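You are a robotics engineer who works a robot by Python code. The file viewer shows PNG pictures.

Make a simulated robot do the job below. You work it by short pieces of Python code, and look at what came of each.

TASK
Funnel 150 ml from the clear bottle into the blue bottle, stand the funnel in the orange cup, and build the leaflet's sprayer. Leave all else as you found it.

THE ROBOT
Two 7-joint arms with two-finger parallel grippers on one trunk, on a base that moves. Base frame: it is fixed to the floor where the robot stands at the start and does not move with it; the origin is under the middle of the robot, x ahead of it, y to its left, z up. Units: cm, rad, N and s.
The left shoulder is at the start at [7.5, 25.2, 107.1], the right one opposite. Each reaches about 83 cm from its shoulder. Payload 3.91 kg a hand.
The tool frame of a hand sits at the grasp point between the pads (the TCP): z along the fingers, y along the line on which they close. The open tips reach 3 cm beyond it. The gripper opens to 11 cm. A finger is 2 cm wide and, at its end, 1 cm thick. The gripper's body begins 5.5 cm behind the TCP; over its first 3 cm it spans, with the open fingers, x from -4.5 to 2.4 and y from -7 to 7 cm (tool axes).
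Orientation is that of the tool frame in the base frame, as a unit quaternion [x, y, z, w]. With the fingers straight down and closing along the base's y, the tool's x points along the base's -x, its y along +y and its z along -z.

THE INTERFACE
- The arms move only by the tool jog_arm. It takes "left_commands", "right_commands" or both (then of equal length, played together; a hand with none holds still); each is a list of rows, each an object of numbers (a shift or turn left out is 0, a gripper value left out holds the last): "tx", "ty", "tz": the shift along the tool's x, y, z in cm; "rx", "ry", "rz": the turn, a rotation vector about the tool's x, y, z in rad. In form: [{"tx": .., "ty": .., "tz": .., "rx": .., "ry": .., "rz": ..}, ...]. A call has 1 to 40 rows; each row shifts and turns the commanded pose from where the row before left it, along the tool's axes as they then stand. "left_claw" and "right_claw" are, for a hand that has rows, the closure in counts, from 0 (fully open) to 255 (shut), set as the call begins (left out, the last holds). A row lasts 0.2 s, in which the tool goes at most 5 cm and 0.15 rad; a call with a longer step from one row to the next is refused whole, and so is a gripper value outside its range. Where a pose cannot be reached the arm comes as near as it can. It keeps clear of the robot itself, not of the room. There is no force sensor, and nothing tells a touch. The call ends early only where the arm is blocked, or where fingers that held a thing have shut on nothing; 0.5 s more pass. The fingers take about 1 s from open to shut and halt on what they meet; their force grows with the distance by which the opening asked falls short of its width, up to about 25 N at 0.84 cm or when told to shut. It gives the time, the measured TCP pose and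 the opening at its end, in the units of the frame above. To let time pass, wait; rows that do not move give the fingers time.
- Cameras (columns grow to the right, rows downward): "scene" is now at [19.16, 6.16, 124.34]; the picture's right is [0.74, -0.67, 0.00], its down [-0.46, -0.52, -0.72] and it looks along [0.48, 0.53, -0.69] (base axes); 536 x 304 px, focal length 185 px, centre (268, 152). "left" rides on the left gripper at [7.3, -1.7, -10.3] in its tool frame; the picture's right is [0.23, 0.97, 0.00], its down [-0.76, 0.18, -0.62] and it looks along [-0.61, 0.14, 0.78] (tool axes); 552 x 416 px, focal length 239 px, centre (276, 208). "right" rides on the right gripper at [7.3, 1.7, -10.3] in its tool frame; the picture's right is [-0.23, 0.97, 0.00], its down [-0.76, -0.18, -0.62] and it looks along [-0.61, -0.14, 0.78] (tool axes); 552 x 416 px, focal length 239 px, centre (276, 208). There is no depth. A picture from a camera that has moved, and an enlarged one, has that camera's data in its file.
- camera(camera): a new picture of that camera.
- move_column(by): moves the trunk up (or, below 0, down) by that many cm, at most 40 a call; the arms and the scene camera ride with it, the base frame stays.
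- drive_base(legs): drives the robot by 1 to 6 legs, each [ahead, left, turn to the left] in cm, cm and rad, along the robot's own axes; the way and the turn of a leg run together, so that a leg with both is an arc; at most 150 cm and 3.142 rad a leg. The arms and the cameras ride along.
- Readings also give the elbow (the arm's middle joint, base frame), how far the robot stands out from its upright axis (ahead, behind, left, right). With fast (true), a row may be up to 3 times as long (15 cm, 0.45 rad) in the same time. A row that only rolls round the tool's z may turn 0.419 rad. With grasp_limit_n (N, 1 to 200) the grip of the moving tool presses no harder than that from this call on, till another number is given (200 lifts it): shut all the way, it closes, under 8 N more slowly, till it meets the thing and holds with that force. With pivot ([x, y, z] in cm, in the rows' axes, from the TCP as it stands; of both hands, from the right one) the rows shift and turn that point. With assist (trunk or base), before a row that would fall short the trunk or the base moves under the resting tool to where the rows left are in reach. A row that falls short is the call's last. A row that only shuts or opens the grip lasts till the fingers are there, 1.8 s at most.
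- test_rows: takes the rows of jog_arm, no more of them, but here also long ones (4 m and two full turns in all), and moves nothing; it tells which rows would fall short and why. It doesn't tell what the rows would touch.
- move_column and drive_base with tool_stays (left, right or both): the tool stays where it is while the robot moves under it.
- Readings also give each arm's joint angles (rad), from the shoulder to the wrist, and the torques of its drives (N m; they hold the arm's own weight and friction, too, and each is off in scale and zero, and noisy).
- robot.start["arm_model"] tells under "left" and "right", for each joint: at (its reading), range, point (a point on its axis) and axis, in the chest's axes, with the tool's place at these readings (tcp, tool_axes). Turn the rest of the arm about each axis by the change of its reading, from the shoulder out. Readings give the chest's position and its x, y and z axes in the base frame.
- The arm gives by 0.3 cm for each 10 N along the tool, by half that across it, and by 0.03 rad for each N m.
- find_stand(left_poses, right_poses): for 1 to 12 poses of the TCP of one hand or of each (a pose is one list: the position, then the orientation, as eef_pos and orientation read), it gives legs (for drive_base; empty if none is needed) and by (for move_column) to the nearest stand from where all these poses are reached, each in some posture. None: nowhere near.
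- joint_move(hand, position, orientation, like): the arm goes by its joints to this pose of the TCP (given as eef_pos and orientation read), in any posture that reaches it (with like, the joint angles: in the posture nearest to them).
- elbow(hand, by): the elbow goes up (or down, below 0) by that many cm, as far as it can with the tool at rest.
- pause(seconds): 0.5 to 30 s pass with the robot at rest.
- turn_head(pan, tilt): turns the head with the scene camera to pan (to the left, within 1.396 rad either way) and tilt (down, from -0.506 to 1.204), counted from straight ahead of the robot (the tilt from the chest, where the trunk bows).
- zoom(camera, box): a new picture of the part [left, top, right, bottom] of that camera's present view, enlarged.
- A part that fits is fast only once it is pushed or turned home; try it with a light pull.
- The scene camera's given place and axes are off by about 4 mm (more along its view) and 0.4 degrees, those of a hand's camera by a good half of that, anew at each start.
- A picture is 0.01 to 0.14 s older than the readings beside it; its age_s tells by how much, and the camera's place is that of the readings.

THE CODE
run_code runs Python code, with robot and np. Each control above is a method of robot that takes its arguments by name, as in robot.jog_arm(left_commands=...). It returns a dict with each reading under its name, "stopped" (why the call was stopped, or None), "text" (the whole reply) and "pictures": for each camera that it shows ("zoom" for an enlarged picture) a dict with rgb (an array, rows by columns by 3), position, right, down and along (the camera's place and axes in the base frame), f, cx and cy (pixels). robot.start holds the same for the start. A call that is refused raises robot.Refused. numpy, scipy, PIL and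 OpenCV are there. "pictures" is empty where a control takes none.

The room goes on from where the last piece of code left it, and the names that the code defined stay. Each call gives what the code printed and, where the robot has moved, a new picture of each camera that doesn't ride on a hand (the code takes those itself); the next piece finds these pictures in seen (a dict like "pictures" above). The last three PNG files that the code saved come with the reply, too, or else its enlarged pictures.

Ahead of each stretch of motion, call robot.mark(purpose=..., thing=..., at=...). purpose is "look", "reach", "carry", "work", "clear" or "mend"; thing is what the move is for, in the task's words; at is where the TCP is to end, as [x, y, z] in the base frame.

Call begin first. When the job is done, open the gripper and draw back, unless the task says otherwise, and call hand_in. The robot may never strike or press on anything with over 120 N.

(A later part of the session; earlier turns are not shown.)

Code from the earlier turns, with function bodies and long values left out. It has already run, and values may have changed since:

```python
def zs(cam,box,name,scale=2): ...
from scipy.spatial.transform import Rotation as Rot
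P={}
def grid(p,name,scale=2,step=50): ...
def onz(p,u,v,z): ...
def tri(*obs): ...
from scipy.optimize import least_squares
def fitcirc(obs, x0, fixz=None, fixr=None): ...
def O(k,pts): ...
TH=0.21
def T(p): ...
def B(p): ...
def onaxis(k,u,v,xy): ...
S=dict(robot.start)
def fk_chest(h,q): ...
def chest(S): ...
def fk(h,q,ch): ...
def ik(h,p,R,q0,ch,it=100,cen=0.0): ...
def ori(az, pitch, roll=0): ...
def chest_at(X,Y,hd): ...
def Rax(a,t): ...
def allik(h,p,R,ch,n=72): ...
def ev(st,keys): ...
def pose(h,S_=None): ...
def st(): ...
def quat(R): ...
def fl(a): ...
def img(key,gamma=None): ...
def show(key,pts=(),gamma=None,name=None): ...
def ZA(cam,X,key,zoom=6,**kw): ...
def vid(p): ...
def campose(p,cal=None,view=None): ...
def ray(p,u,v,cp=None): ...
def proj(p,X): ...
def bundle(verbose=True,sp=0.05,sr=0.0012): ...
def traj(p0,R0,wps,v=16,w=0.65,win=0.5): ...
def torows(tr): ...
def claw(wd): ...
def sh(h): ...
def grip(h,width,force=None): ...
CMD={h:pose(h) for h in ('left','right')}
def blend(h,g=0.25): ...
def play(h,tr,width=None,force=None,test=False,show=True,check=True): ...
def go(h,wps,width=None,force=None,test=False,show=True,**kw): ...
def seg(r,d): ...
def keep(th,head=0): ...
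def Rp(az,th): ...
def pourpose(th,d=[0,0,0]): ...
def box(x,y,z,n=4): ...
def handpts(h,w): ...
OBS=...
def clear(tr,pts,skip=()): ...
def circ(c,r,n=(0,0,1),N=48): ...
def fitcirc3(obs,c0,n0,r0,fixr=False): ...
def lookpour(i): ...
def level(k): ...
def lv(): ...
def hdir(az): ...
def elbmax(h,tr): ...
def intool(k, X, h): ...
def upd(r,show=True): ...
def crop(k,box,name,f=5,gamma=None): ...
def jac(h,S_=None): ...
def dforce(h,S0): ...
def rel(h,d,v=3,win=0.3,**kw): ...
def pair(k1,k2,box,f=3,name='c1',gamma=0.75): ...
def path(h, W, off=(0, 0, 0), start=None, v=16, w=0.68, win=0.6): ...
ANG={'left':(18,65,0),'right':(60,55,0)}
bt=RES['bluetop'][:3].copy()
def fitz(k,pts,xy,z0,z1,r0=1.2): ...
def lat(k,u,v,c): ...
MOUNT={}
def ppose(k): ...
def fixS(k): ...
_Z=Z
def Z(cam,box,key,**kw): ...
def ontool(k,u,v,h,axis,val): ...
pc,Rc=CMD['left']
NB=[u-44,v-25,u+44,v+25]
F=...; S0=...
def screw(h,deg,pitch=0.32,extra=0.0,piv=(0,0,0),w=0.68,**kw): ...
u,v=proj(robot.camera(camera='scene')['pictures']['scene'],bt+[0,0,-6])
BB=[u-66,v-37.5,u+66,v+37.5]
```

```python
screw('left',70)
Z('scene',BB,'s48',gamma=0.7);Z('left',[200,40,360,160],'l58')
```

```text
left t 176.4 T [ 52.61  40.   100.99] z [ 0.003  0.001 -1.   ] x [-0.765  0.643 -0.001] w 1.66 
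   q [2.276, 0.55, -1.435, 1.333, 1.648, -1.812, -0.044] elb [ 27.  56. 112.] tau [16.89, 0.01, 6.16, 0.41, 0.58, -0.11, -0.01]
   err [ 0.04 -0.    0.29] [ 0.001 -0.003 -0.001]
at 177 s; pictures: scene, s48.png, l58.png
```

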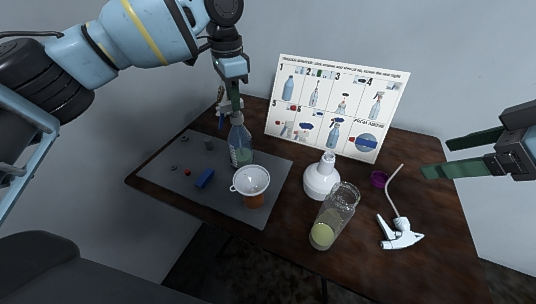

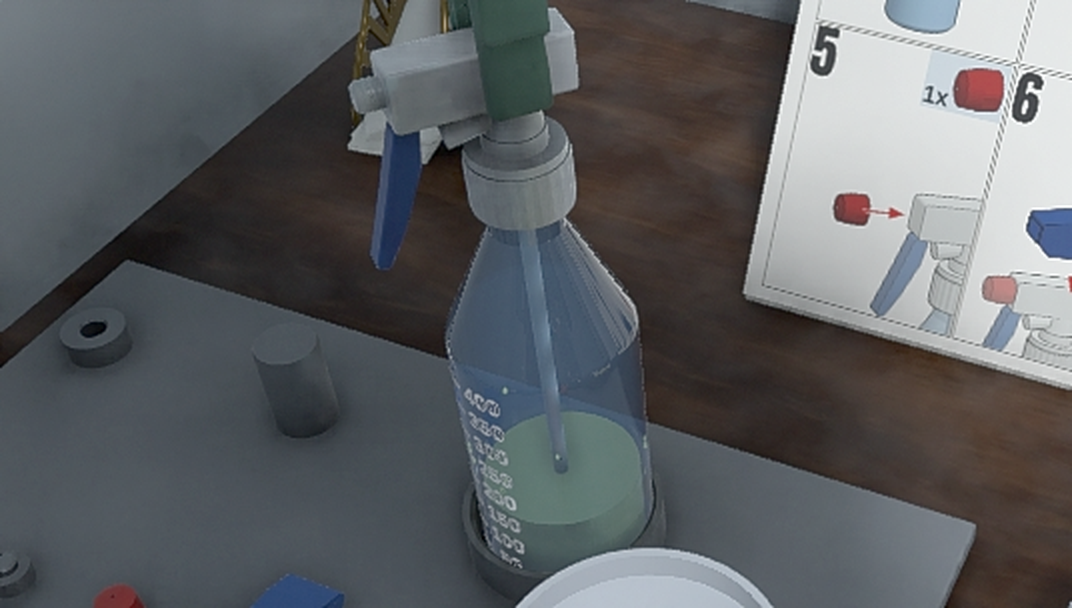

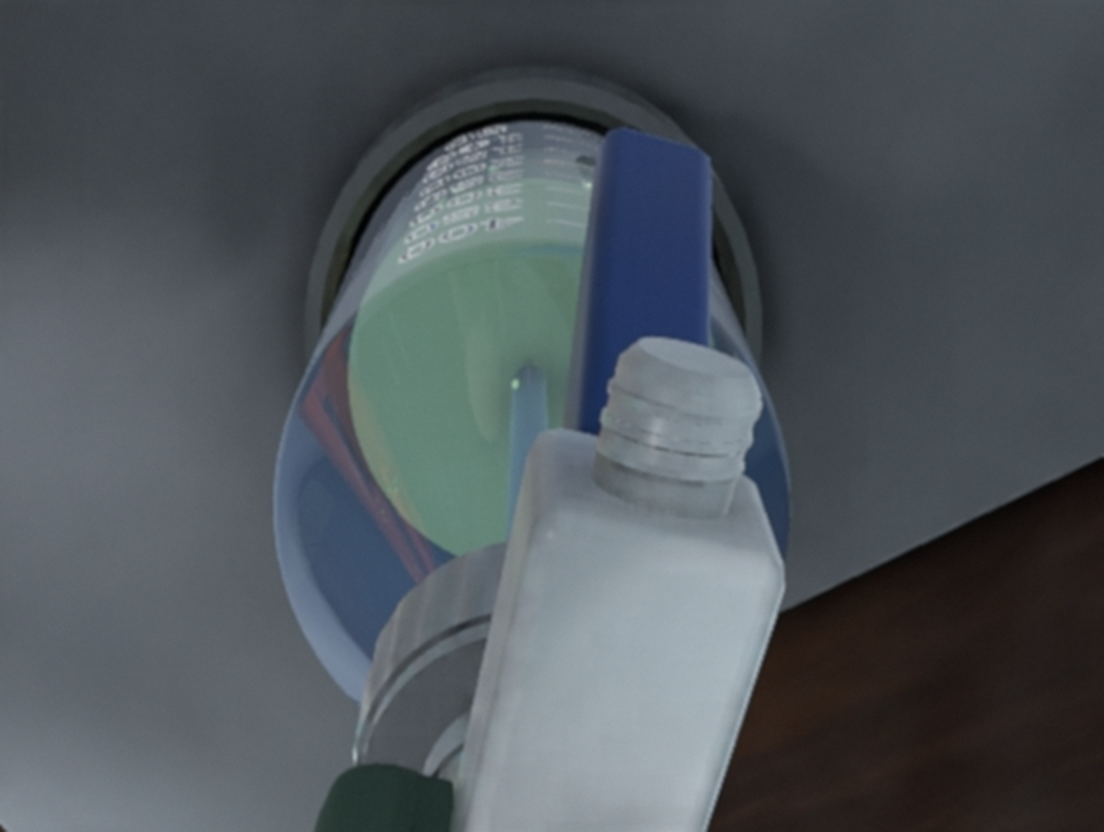

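```python
screw('left',155,piv=(-0.06,0,0))
Z('scene',BB,'s49',gamma=0.7);Z('left',[200,40,360,160],'l59');Z('scene',NB,'s50',gamma=0.7)
```

```text
left t 185.0 T [ 52.71  40.03 100.78] z [ 0.001 -0.002 -1.   ] x [ 0.967 -0.255  0.002] w 1.66 
   q [2.246, 0.545, -1.381, 1.332, 1.614, -1.841, -2.747] elb [ 27.  55. 111.] tau [16.4, 0.26, 5.82, 0.37, 0.29, 0.18, 0.0]
   err [0.04 0.08 0.22] [-0.002 -0.002  0.004]
at 186 s; pictures: scene, s49.png, l59.png, s50.png
```

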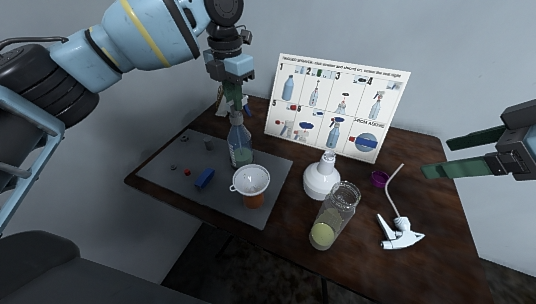

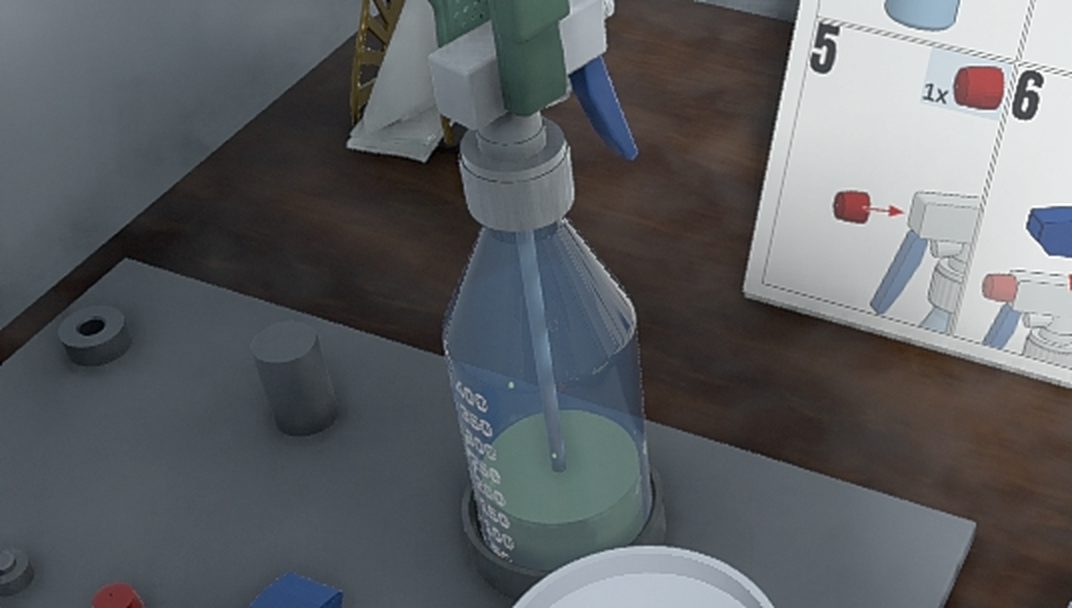

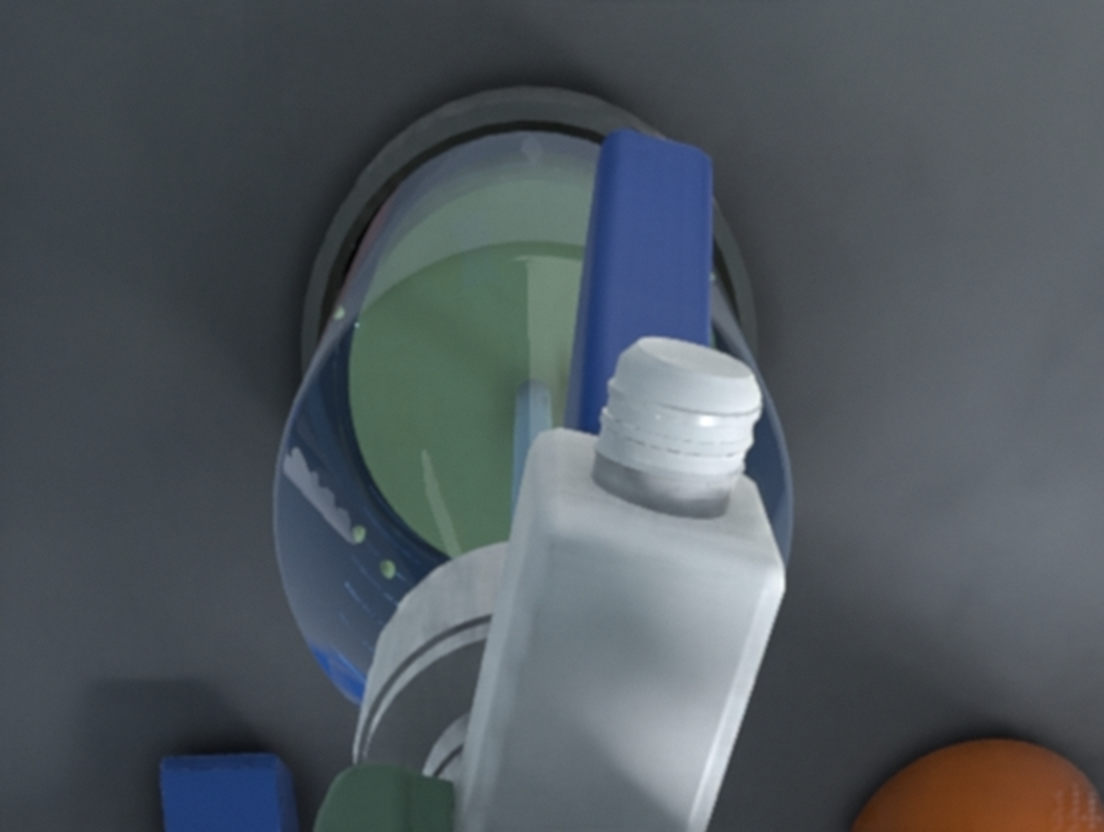

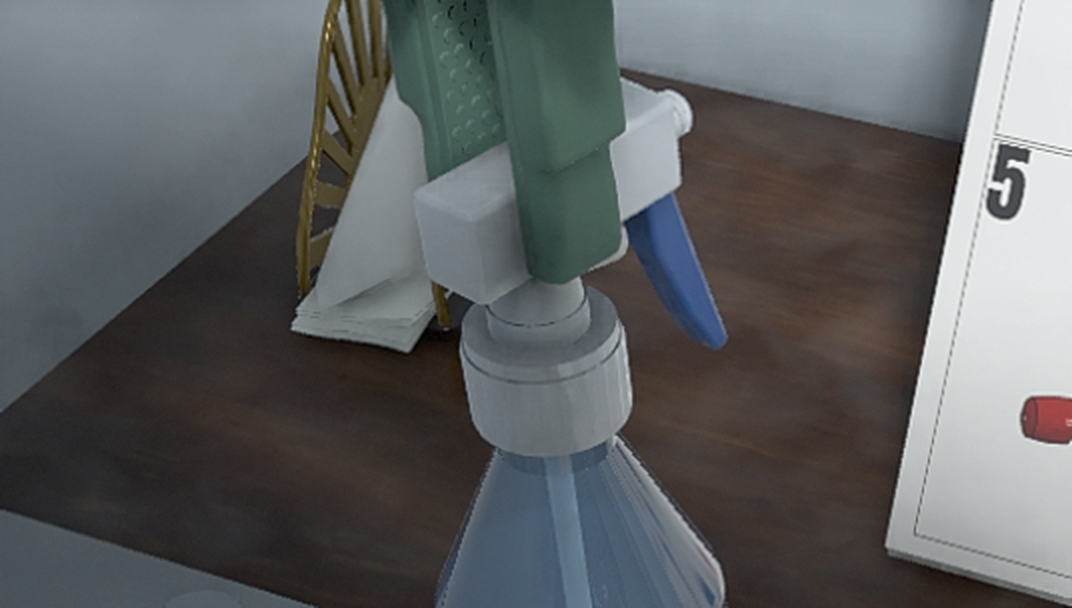

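```python
keysC=[('left','hold',[51.7,40.3,83],(-12,15,180)),('left','nozzle pick',[41.1,54.1,79],(0,90,0)),('left','nozzle',[45,41.5,98.5],(-10,0,0)),('left','shroud',[41.1,47,79],(0,90,0)),('left','shroud on',[52,40.4,104],(-10,90,0)),('left','shroud on75',[52,40.4,104],(-10,75,0)),
('right','head',[52.7,40.1,100.8],(70,90,0)),('right','head hi',[52.7,40.1,104.5],(70,90,0))]
for s_ in [(-0.5,11.3,0.5),(0,12,0.5),(0.5,12.5,0.5),(0,12,0.45)]: ev(s_,keysC)
x,y,hd=S['robot x, y, heading'];print(T([x,y,0]),hd-TH)
ch=chest_at(0,12,0.5)
for az in (-195,-105,-15,75,165,255):
    s=[x for x in allik('right',B([52.7,40.1,100.8]),ori(az,90,0),ch,48) if x[1][5]<0 and x[1][1]<1.5 and x[1][2]<0]
    print(az,[x[1].round(2) for x in s[:2]])
```

```text
(-0.5, 11.3, 0.5)
   left hold ymax 64 (0.72, array([ 1.43,  0.54, -1.29,  1.8 ,  0.  , -0.54, -2.11]), array([ 8., 61., 89.]))
   left nozzle pick ymax 65 (0.66, array([ 2.16,  0.54, -1.91,  1.51,  1.63, -1.26,  0.45]), array([ 13.,  64., 107.]))
   left nozzle ymax 68 (0.3, array([ 0.84, -0.  , -0.29,  2.21,  0.49, -0.94, -0.22]), array([ 5., 42., 76.]))
   left shroud ymax 63 (0.67, array([ 2.09,  0.46, -1.79,  1.6 ,  1.53, -1.34,  0.65]), array([ 15.,  63., 105.]))
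   left shroud on ymax 50 (0.38, array([ 2.59, -0.02, -1.94,  0.91,  2.16, -1.58,  0.17]), array([ 22.,  48., 121.]))
   left shroud on75 ymax 56 (0.53, array([ 2.43,  0.2 , -1.58,  1.26,  1.74, -1.47,  0.4 ]), array([ 20.,  55., 117.]))
   right head ymax 13 (0.4, array([ 2.49, -0.  , -1.86,  0.93,  2.03, -1.57,  0.16]), array([ 44.,  10., 118.]))
   right head hi ymax 13 (0.36, array([ 2.57, -0.04, -1.92,  0.85,  2.15, -1.61,  0.1 ]), array([ 43.,  11., 121.]))
(0, 12, 0.5)
   left hold ymax 64 (0.69, array([ 1.32,  0.5 , -1.15,  1.82,  0.08, -0.56, -2.3 ]), array([ 7., 60., 86.]))
   left nozzle pick ymax 65 (0.66, array([ 2.16,  0.55, -1.9 ,  1.54,  1.61, -1.26,  0.48]), array([ 14.,  65., 107.]))
   left nozzle ymax 68 (0.28, array([ 0.82, -0.01, -0.31,  2.23,  0.47, -0.95, -0.21]), array([ 5., 42., 76.]))
   left shroud ymax 63 (0.67, array([ 2.08,  0.47, -1.79,  1.63,  1.52, -1.34,  0.68]), array([ 16.,  63., 105.]))
   left shroud on ymax 51 (0.38, array([ 2.54,  0.01, -1.82,  0.96,  2.05, -1.62,  0.23]), array([ 23.,  50., 120.]))
   left shroud on75 ymax 56 (0.53, array([ 2.43,  0.2 , -1.57,  1.29,  1.73, -1.48,  0.43]), array([ 21.,  56., 117.]))
   right head ymax 13 (0.43, array([ 2.51,  0.03, -1.87,  1.  ,  2.05, -1.55,  0.19]), array([ 45.,  10., 119.]))
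   right head hi ymax 13 (0.37, array([ 2.55,  0.  , -1.83,  0.93,  2.06, -1.64,  0.16]), array([ 44.,  11., 120.]))
(0.5, 12.5, 0.5)
   left hold ymax 65 (0.67, array([ 1.3 ,  0.5 , -1.15,  1.84,  0.07, -0.58, -2.29]), array([ 8., 61., 86.]))
   left nozzle pick ymax 66 (0.67, array([ 2.16,  0.55, -1.9 ,  1.57,  1.6 , -1.26,  0.51]), array([ 14.,  66., 107.]))
   left nozzle ymax 69 (0.26, array([ 0.78, -0.13, -0.25,  2.25,  0.48, -1.01, -0.34]), array([ 6., 39., 76.]))
   left shroud ymax 64 (0.66, array([ 2.08,  0.47, -1.78,  1.66,  1.51, -1.34,  0.7 ]), array([ 16.,  64., 105.]))
   left shroud on ymax 52 (0.39, array([ 2.55,  0.02, -1.82,  1.  ,  2.06, -1.61,  0.26]), array([ 23.,  51., 120.]))
   left shroud on75 ymax 57 (0.53, array([ 2.43,  0.21, -1.56,  1.32,  1.73, -1.48,  0.45]), array([ 21.,  57., 117.]))
   right head ymax 13 (0.44, array([ 2.53,  0.05, -1.88,  1.05,  2.06, -1.54,  0.21]), array([ 46.,  10., 119.]))
   right head hi ymax 13 (0.39, array([ 2.56,  0.03, -1.84,  0.98,  2.07, -1.62,  0.19]), array([ 45.,  10., 121.]))
(0, 12, 0.45)
   left hold ymax 65 (0.64, array([ 1.31,  0.57, -1.15,  1.87,  0.03, -0.58, -2.22]), array([ 8., 61., 87.]))
   left nozzle pick ymax 66 (0.6, array([ 2.21,  0.62, -1.97,  1.6 ,  1.63, -1.22,  0.51]), array([ 14.,  66., 108.]))
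   left nozzle ymax 69 (0.24, array([ 0.78, -0.07, -0.21,  2.28,  0.48, -1.01, -0.3 ]), array([ 6., 40., 75.]))
   left shroud ymax 64 (0.7, array([ 2.12,  0.53, -1.84,  1.69,  1.53, -1.3 ,  0.71]), array([ 17.,  64., 106.]))
   left shroud on ymax 53 (0.38, array([ 2.54,  0.1 , -1.79,  1.05,  2.01, -1.63,  0.29]), array([ 23.,  52., 120.]))
   left shroud on75 ymax 57 (0.49, array([ 2.48,  0.28, -1.64,  1.36,  1.78, -1.44,  0.46]), array([ 21.,  57., 118.]))
   right head ymax 13 (0.34, array([ 2.41, -0.05, -1.67,  0.89,  1.86, -1.66,  0.17]), array([ 44.,  11., 116.]))
   right head hi ymax 13 (0.31, array([ 2.49, -0.09, -1.73,  0.81,  1.97, -1.69,  0.12]), array([ 43.,  11., 119.]))
[-3.62  10.505  0.   ] 0.148
-195 [array([ 2.51,  0.03, -1.87,  1.  ,  2.05, -1.55, -1.47]), array([ 2.57,  0.  , -1.99,  1.  ,  2.17, -1.5 , -1.5 ])]
-105 [array([ 2.27,  0.04, -1.4 ,  1.  ,  1.6 , -1.8 , -2.97]), array([ 2.22,  0.03, -1.28,  1.  ,  1.49, -1.87, -2.98])]
-15 [array([ 2.51,  0.03, -1.87,  1.  ,  2.05, -1.55,  1.67]), array([ 2.57,  0.  , -1.99,  1.  ,  2.17, -1.5 ,  1.64])]
75 [array([ 2.51,  0.03, -1.87,  1.  ,  2.05, -1.55,  0.1 ]), array([ 2.57,  0.  , -1.99,  1.  ,  2.17, -1.5 ,  0.07])]
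165 [array([ 2.51,  0.03, -1.87,  1.  ,  2.05, -1.55, -1.47]), array([ 2.57,  0.  , -1.99,  1.  ,  2.17, -1.5 , -1.5 ])]
255 [array([ 2.27,  0.04, -1.4 ,  1.  ,  1.6 , -1.8 , -2.97]), array([ 2.22,  0.03, -1.28,  1.  ,  1.49, -1.87, -2.98])]
at 186 s; pictures: none, as the robot has not moved
```

```python
robot.mark(purpose='clear',thing='sprayer head',at=fl(CMD['left'][0]+[0,0,5]))
HEAD_AX=CMD['left'][0]+CMD['left'][1]@[-0.12,0,0];print(T(HEAD_AX))
grip('left',7)
rel('left',[0,0,5],v=8,win=0.4,width=11)
Z('left',[200,40,360,160],'l60');Z('scene',BB,'s51',gamma=0.7)
robot.mark(purpose='reach',thing='blue bottle',at=fl(B([51.7,40.3,83.3])))
r=upd(robot.drive_base(legs=[[3.9,0.3,0.352]]))
x,y,hd=S['robot x, y, heading'];print(T([x,y,0]),hd-TH,S['stands out'])
CMD={h:pose(h) for h in ('left','right')}
Z('right',None,'r9')
```

```text
[ 52.558  39.982 100.559]
left t 186.4 T [ 52.76  39.84 100.54] z [ 0.002 -0.    -1.   ] x [ 0.966 -0.259  0.002] w 6.96 
   q [2.241, 0.545, -1.382, 1.337, 1.613, -1.838, -2.747] elb [ 27.  56. 111.] tau [21.28, 0.89, 7.91, 0.12, 0.08, 0.12, 0.09]
left t 188.0 T [ 52.87  39.98 105.47] z [ 0.002 -0.    -1.   ] x [ 0.966 -0.259  0.002] w 10.96 
   q [2.374, 0.511, -1.449, 1.25, 1.705, -1.869, -2.78] elb [ 27.  55. 115.] tau [20.94, -0.32, 7.66, -0.81, 0.09, -0.01, 0.01]
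   err [ 0.2   0.02 -0.09] [-0.001 -0.002 -0.   ]
left T [ 42.43  59.19 105.58] z [ 0.002 -0.    -1.   ] x [0.996 0.093 0.002] w 10.96 q [2.372, 0.511, -1.447, 1.251, 1.705, -1.869, -2.78] elb [ 13.  64. 115.]
right T [ 52.57  15.87 104.11] z [ 0.09   0.568 -0.818] x [-0.133 -0.807 -0.575] w 9.07 q [1.785, 1.004, -0.724, 2.138, 1.611, -1.534, 0.169] elb [ 49. -21. 103.]
[-0.15  11.627  0.   ] 0.504 [69.8, 31.0, 46.1, 60.2]
at 190 s; pictures: scene, l60.png, s51.png, r9.png
```

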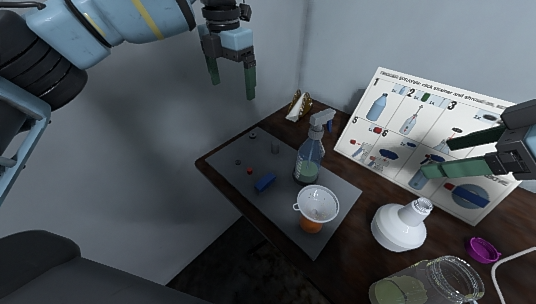

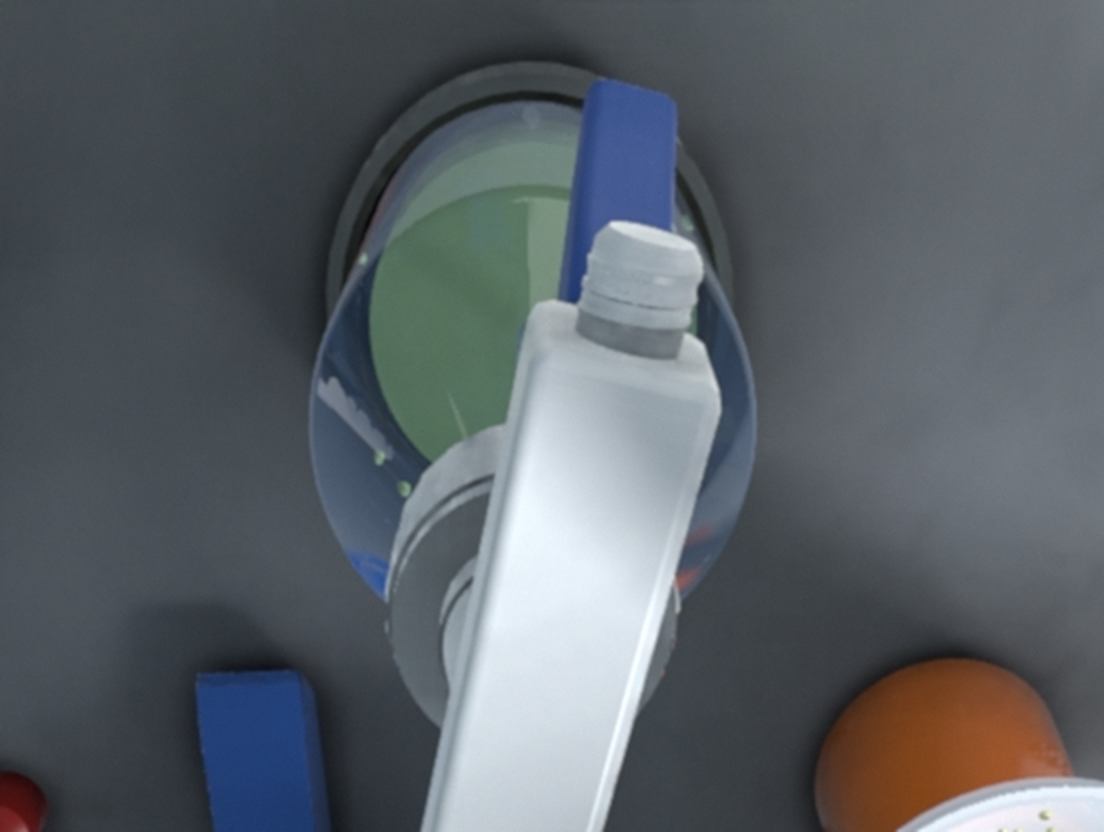

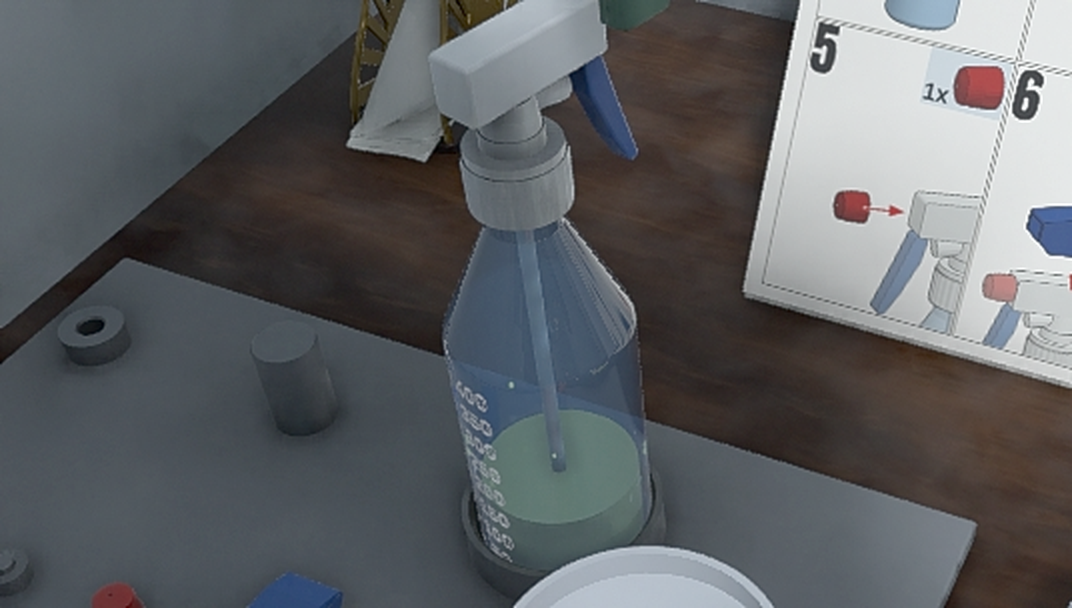

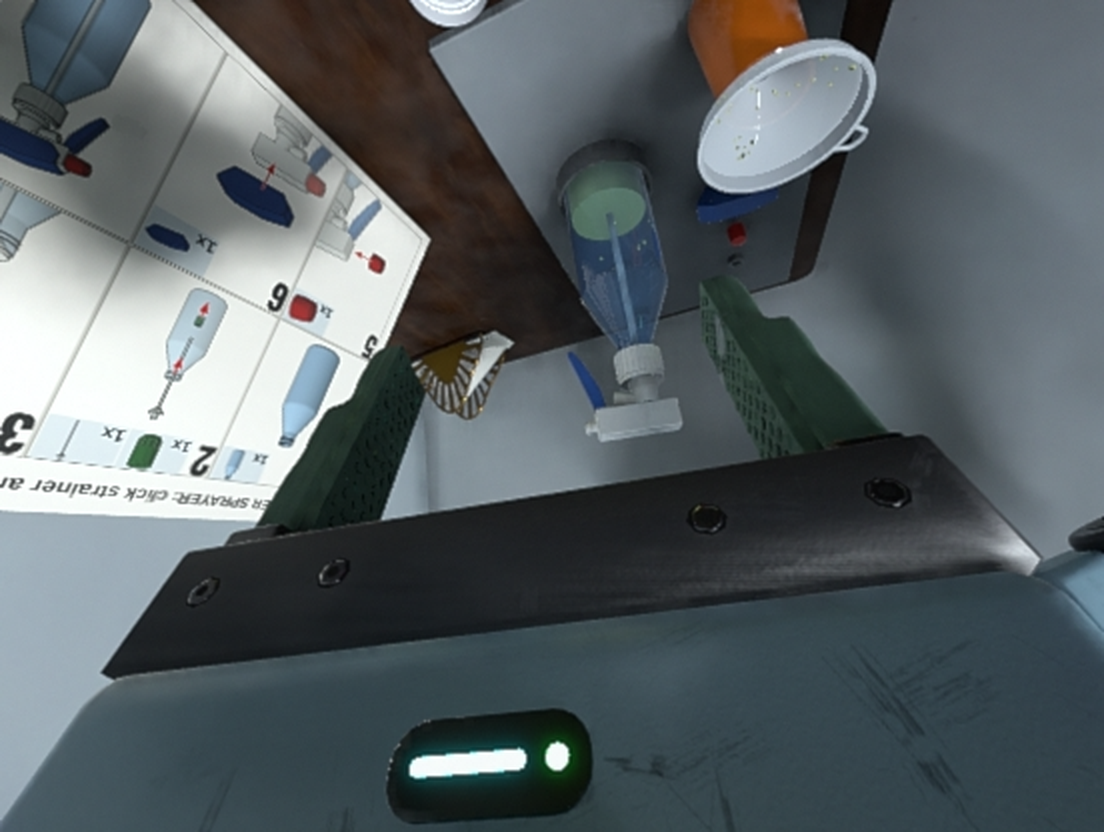

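```python
def angs(h,guess):
    R=CMD[h][1];s=least_squares(lambda a:np.r_[Rot.from_matrix(ori(*a).T@R).as_rotvec()*100,0.01*(a-np.array(guess))],guess);return tuple(s.x)
def play2(trl,trr,wl=None,wr=None,test=False):
    a,b=torows(trl),torows(trr);n=max(len(a),len(b));a+=[{'tx':0}]*(n-len(a));b+=[{'tx':0}]*(n-len(b))
    t=robot.test_rows(left_commands=a,right_commands=b)['text']
    if test or 'every row' not in t:
        print(n,t)
        if not test: raise RuntimeError('reach')
        return
    k=dict(left_commands=a,right_commands=b)
    if wl is not None:k['left_claw']=claw(wl)
    if wr is not None:k['right_claw']=claw(wr)
    r=upd(robot.jog_arm(**k),False)
    if r['stopped']: st();CMD.update({h:pose(h) for h in CMD});raise RuntimeError('stopped')
    for h,tr in (('left',trl),('right',trr)):
        CMD[h]=tr[-1];p,R=pose(h);sh(h);print('   err',T(p-tr[-1][0]).round(2),T(Rot.from_matrix(R@tr[-1][1].T).as_rotvec()).round(4))
ZA('right',B([52.7,40,97]),'r10',5,save=False);ZA('scene',B([52.7,40,97]),'s52',5,save=False)
ANG['left']=(5.3,90,180);ANG['right']=angs('right',(80,55,0));print(ANG)
OBS['head']=[(54,54.6,1.45,80.6)];OBS['sprayer']=[(52.6,40,2.3,99.6)]
trl=path('left',[(43,53,93,5,35,180),(43.5,46.5,86,-18,10,180),(46.5,43.5,84,-30,10,180),(52.62,40.0,83.5,-30,10,180,8)],off=(0,0,1))
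trr=path('right',[(53,32,107,135,82,0),(52.62,40,106,165,90,0),(52.62,40,104.3,165,90,0,5)])
clear(trl,handpts('left',11));clear(trr,handpts('right',6));elbmax('left',trl)
play2(trl,trr,test=True)
```

```text
{'left': (5.3, 90, 180), 'right': (np.float64(80.94119285627161), np.float64(54.92067361869901), np.float64(0.25355538655641496))}
22 {'table': (4.4, 21), 'wall': (11.5, 0), 'blue': (1.6, 21), 'funnel': (2.3, 16), 'cup': (4.0, 18), 'head': (5.1, 16), 'gasket': (7.8, 16), 'nozzle': (4.9, 16), 'shroud': (1.9, 18), 'sprayer': (3.2, 21)}
18 {'white': (10.5, 0), 'blue': (5.6, 17), 'sprayer': (1.8, 17)}
max elbow Y [64, 66, 69, 70, 70, 68, 66, 65, 65]
21 every row is in reach
at 194 s; pictures: scene, 408_zoom.png, 410_zoom.png
```

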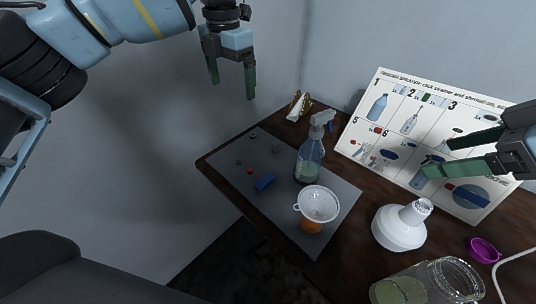

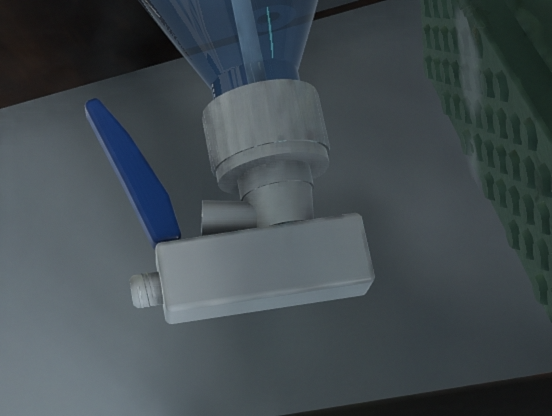

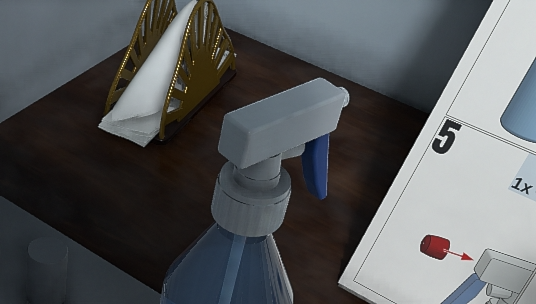

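```python
trl=path('left',[(47,53,93,0,40,180),(45.5,46,86,-20,12,180),(47,43.3,84.2,-30,10,180),(52.62,40.0,83.5,-30,10,180,8)],off=(0,0,1))
clear(trl,handpts('left',11));elbmax('left',trl)
robot.mark(purpose='reach',thing='blue bottle and sprayer head',at=fl(trl[-1][0]))
play2(trl,trr,wr=5);ANG['left']=(-30,10,180);ANG['right']=(165,90,0)
Z('left',None,'l61');Z('right',[190,60,360,188],'r11');ZA('scene',B([52.6,40,92]),'s53',3,gamma=0.7)
```

```text
21 {'table': (4.4, 20), 'wall': (11.5, 0), 'blue': (1.6, 20), 'funnel': (2.3, 18), 'cup': (4.0, 19), 'head': (5.1, 15), 'gasket': (8.0, 15), 'nozzle': (5.1, 15), 'shroud': (2.0, 17), 'sprayer': (3.2, 20)}
max elbow Y [64, 66, 69, 69, 70, 68, 66, 65]
left t 198.3 T [51.82 40.56 83.55] z [ 0.855 -0.487 -0.177] x [ 0.153 -0.089  0.984] w 10.96 
   q [1.581, 0.592, -1.442, 1.672, 0.227, -0.072, -2.255] elb [ 9. 64. 92.] tau [17.43, 1.61, 8.65, 3.33, 0.07, 0.62, 0.04]
   err [ 0.06  0.07 -0.12] [0.003 0.002 0.006]
right t 198.3 T [ 52.61  40.04 104.14] z [ 0.003 -0.003 -1.   ] x [ 0.965 -0.261  0.004] w 5.07 
   q [2.356, 0.037, -1.426, 0.96, 1.674, -1.829, -1.417] elb [ 47.  11. 115.] tau [19.84, 1.41, 6.11, -0.75, 0.01, 0.08, -0.02]
   err [-0.01  0.04 -0.16] [-0.003 -0.003 -0.002]
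at 199 s; pictures: scene, l61.png, r11.png, s53.png
```

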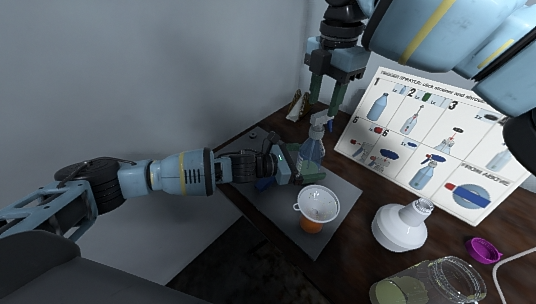

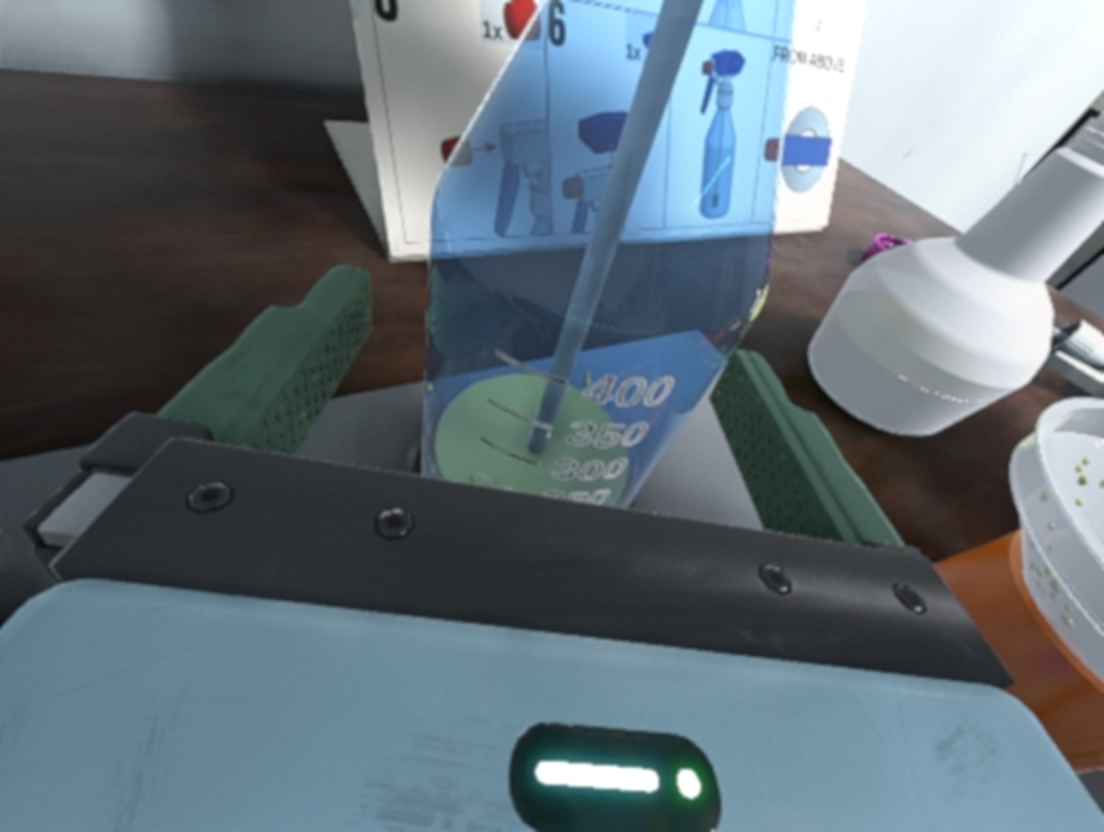

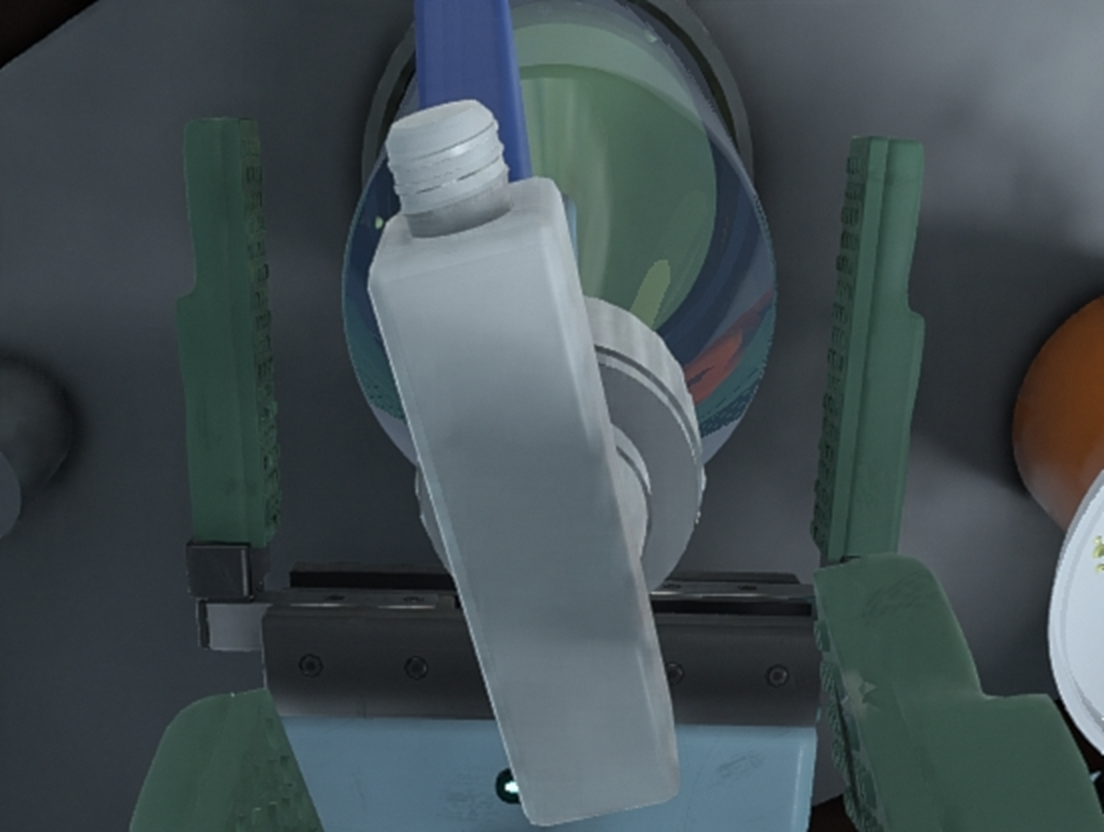

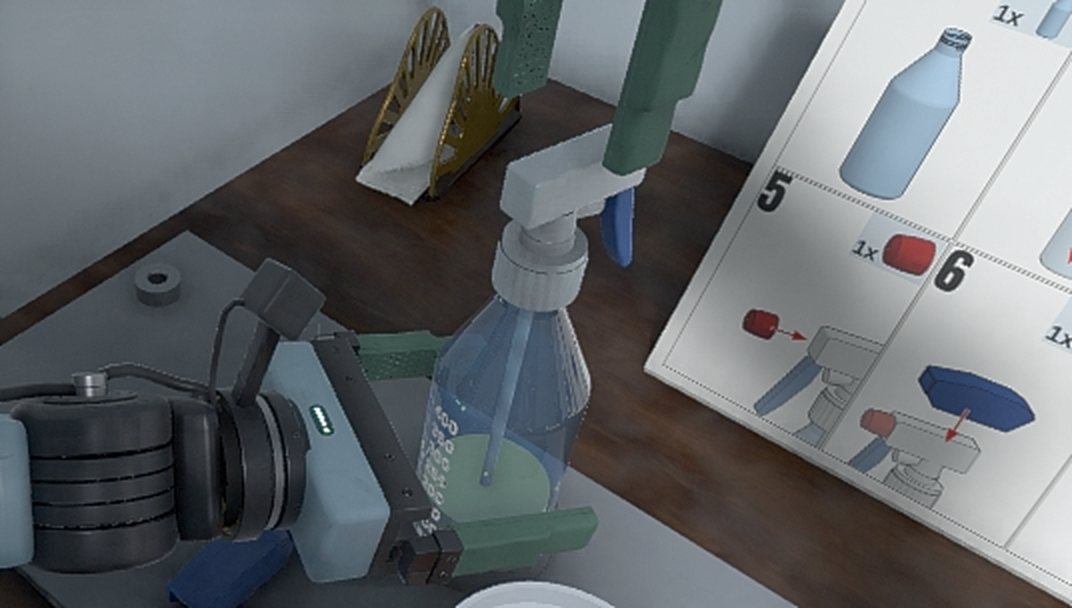

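```python
pl,Rl=ppose('l61');c=pl+Rl@[0,0,1]
for u,v in [(428,280),(423,420),(700,405),(650,478),(583,265),(611,270)]: print(lat('l61',u,v,c))
for z in (4.6,4.8,5.0):
    pts=[ontool('r11',u,v,'right',2,z) for u,v in [(369,282),(552,228),(528,826),(680,798)]]
    print(z,pts,'len',(pts[0][0]+pts[1][0]-pts[2][0]-pts[3][0])/2)
print(ontool('r11',265,688,'right',2,3),ontool('r11',815,571,'right',2,3))
pr,Rr=ppose('r11')
c,e=fitcirc(O('r11',[(597,347),(640,366),(675,405),(697,455),(703,490),(415,480)]),np.r_[bt[:2],95,1.8],fixz=pr[2]-9.05);print(Rr.T@(c[:3]-pr),c[3],e)
```

```text
(3.506, array([0.32, 0.95, 0.  ]))
(3.51, array([0.32, 0.95, 0.  ]))
(-3.67, array([0.88, 0.47, 0.  ]))
(-3.67, array([0.88, 0.47, 0.  ]))
(0.172, array([0.63, 0.78, 0.  ]))
(-0.457, array([0.68, 0.74, 0.  ]))
4.6 [array([ 3.85, -0.83,  4.6 ]), array([3.92, 0.87, 4.6 ]), array([-2.12, -0.83,  4.6 ]), array([-2.14,  0.9 ,  4.6 ])] len 6.015000000000001
4.8 [array([ 3.81, -0.86,  4.8 ]), array([3.87, 0.86, 4.8 ]), array([-2.25, -0.87,  4.8 ]), array([-2.27,  0.89,  4.8 ])] len 6.1
5.0 [array([ 3.76, -0.9 ,  5.  ]), array([3.83, 0.85, 5.  ]), array([-2.37, -0.9 ,  5.  ]), array([-2.4 ,  0.88,  5.  ])] len 6.180000000000001
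[ 0.98 -2.6   3.  ] [0.96 2.6  3.  ]
[-0.111 -0.017  9.054] 1.81 [ 0.01  0.01 -0.02 -0.02  0.02 -0.  ]
at 199 s; pictures: none, as the robot has not moved
```

```python
pc,Rc=CMD['right'];pl,Rl=CMD['left']
play2(traj(pl,Rl,[(pl+Rl@[0,0.09,0],Rl)],win=0.2),traj(pc,Rc,[(pc+Rc@[-0.13,0,3.72],Rc)],v=5,win=0.4),wl=0,wr=3.5)
grip('right',0,200);print(S['left_grip_width'])
RB=[190,70,360,198]
Z('left',None,'l62',save=False);Z('right',RB,'r12')
robot.mark(purpose='work',thing='sprayer head',at=fl(CMD['right'][0]-[0,0,0.2]))
def lag(h): return np.degrees(Rot.from_matrix(pose(h)[1].T@CMD[h][1]).as_rotvec()[2])
S0=dict(S);tot=0
def step(h,d,**kw):
    global tot
    screw(h,d,show=False,**kw);tot+=d
    print(tot,'tau7',S[h+'_joint torques'][6],'q7',S[h+'_joint angles'][6],'lag',round(lag(h),2),'w',S['right_grip_width'],S['left_grip_width'],'F',dforce(h,S0),'dp',T(pose(h)[0]-CMD[h][0]).round(2))
w0=S['right_grip_width']
for i in range(6):
    step('right',30)
    if abs(S['right_joint torques'][6])>0.17 or S['right_grip_width']>w0+0.12: break
Z('left',None,'l63');Z('right',RB,'r13')
```

```text
left t 204.3 T [51.85 40.48 83.46] z [ 0.854 -0.488 -0.177] x [ 0.154 -0.087  0.984] w 7.1 
   q [1.581, 0.588, -1.442, 1.67, 0.227, -0.072, -2.255] elb [ 9. 64. 92.] tau [17.44, 1.34, 8.92, 3.33, -0.02, 0.63, 0.03]
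   err [ 0.13  0.07 -0.21] [0.001 0.003 0.004]
right t 204.3 T [ 52.39  40.11 100.55] z [ 0.003 -0.003 -1.   ] x [ 0.965 -0.263  0.004] w 3.44 
   q [2.292, 0.061, -1.438, 1.031, 1.639, -1.782, -1.381] elb [ 47.  11. 113.] tau [19.87, 0.62, 6.84, -1.01, -0.02, 0.07, -0.07]
   err [-0.1   0.08 -0.03] [-0.003 -0.003 -0.004]
right t 205.1 T [ 52.38  40.1  100.55] z [ 0.003 -0.003 -1.   ] x [ 0.965 -0.263  0.004] w 1.7 
   q [2.292, 0.061, -1.438, 1.031, 1.639, -1.782, -1.381] elb [ 47.  11. 113.] tau [20.0, 1.2, 6.66, -0.53, -0.01, 0.21, -0.05]
7.1
30 tau7 0.0 q7 -0.859 lag -0.02 w 1.7 7.1 F [-0.326 -1.54  -2.391] dp [-0.08  0.05 -0.02]
60 tau7 -0.07 q7 -0.339 lag 0.04 w 1.7 7.1 F [-2.684 -2.074 -1.788] dp [-0.06  0.11 -0.01]
90 tau7 0.04 q7 0.185 lag -0.11 w 1.71 7.1 F [-2.889 -2.902 -0.21 ] dp [0.02 0.12 0.09]
120 tau7 -0.01 q7 0.71 lag -0.06 w 1.71 7.1 F [-4.804 -3.723 -2.646] dp [0.03 0.13 0.1 ]
150 tau7 -0.02 q7 1.23 lag 0.04 w 1.71 7.1 F [-4.013 -3.323 -1.808] dp [0.07 0.11 0.1 ]
180 tau7 0.02 q7 1.752 lag -0.13 w 1.71 7.1 F [-5.347 -0.996 -2.006] dp [ 0.18  0.11 -0.01]
at 215 s; pictures: scene, r12.png, l63.png, r13.png
```

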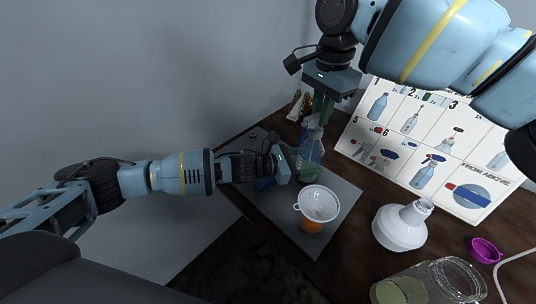

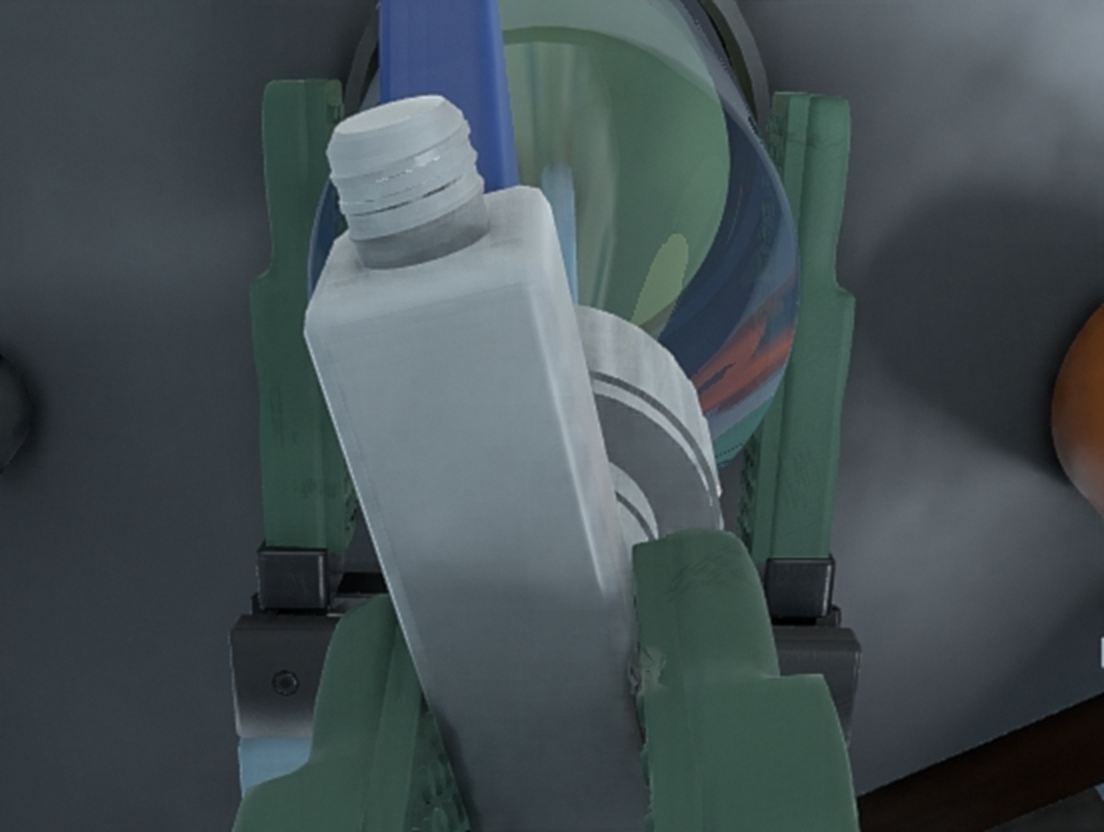

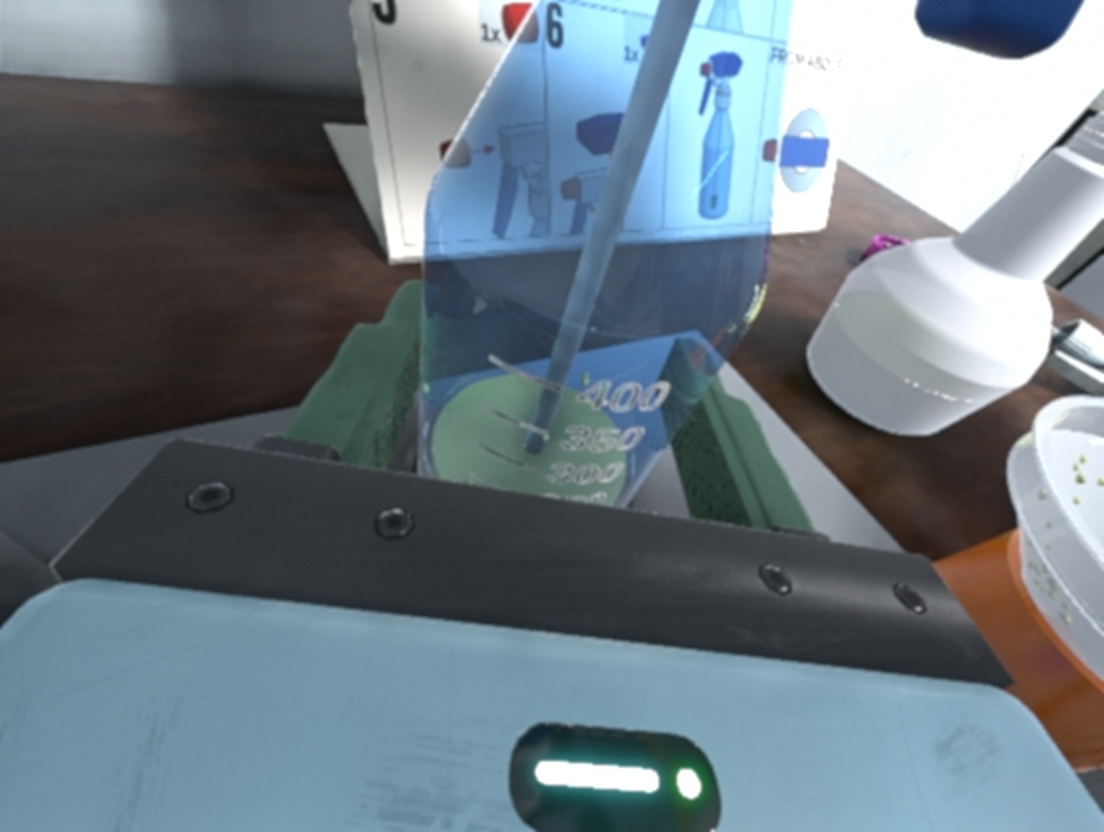

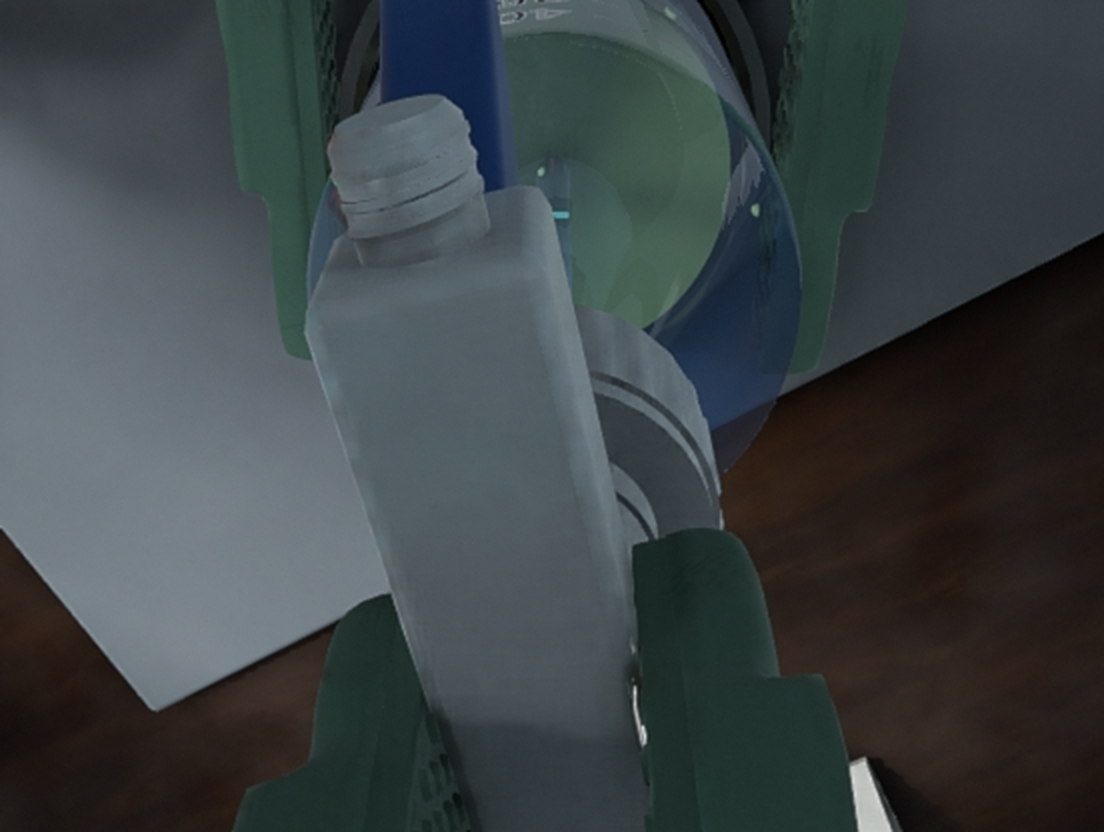

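```python
for i in range(3):
    step('right',21.5,piv=(-0.08,0,0))
    if abs(S['right_joint torques'][6])>0.25 or S['right_grip_width']>w0+0.12: break
Z('left',None,'l64');Z('right',RB,'r14');ZA('scene',B([52.6,40,95]),'s54',5,gamma=0.7)
```

```text
201.5 tau7 -0.02 q7 2.126 lag -0.02 w 1.71 7.1 F [-4.028  0.858 -2.075] dp [ 0.01  0.11 -0.1 ]
223.0 tau7 0.04 q7 2.503 lag -0.19 w 1.71 7.1 F [-3.733  0.85  -2.407] dp [-0.04  0.06 -0.1 ]
244.5 tau7 0.01 q7 2.878 lag 0.06 w 1.71 7.1 F [-2.717  2.318 -1.499] dp [0.06 0.09 0.12]
at 223 s; pictures: scene, l64.png, r14.png, s54.png
```

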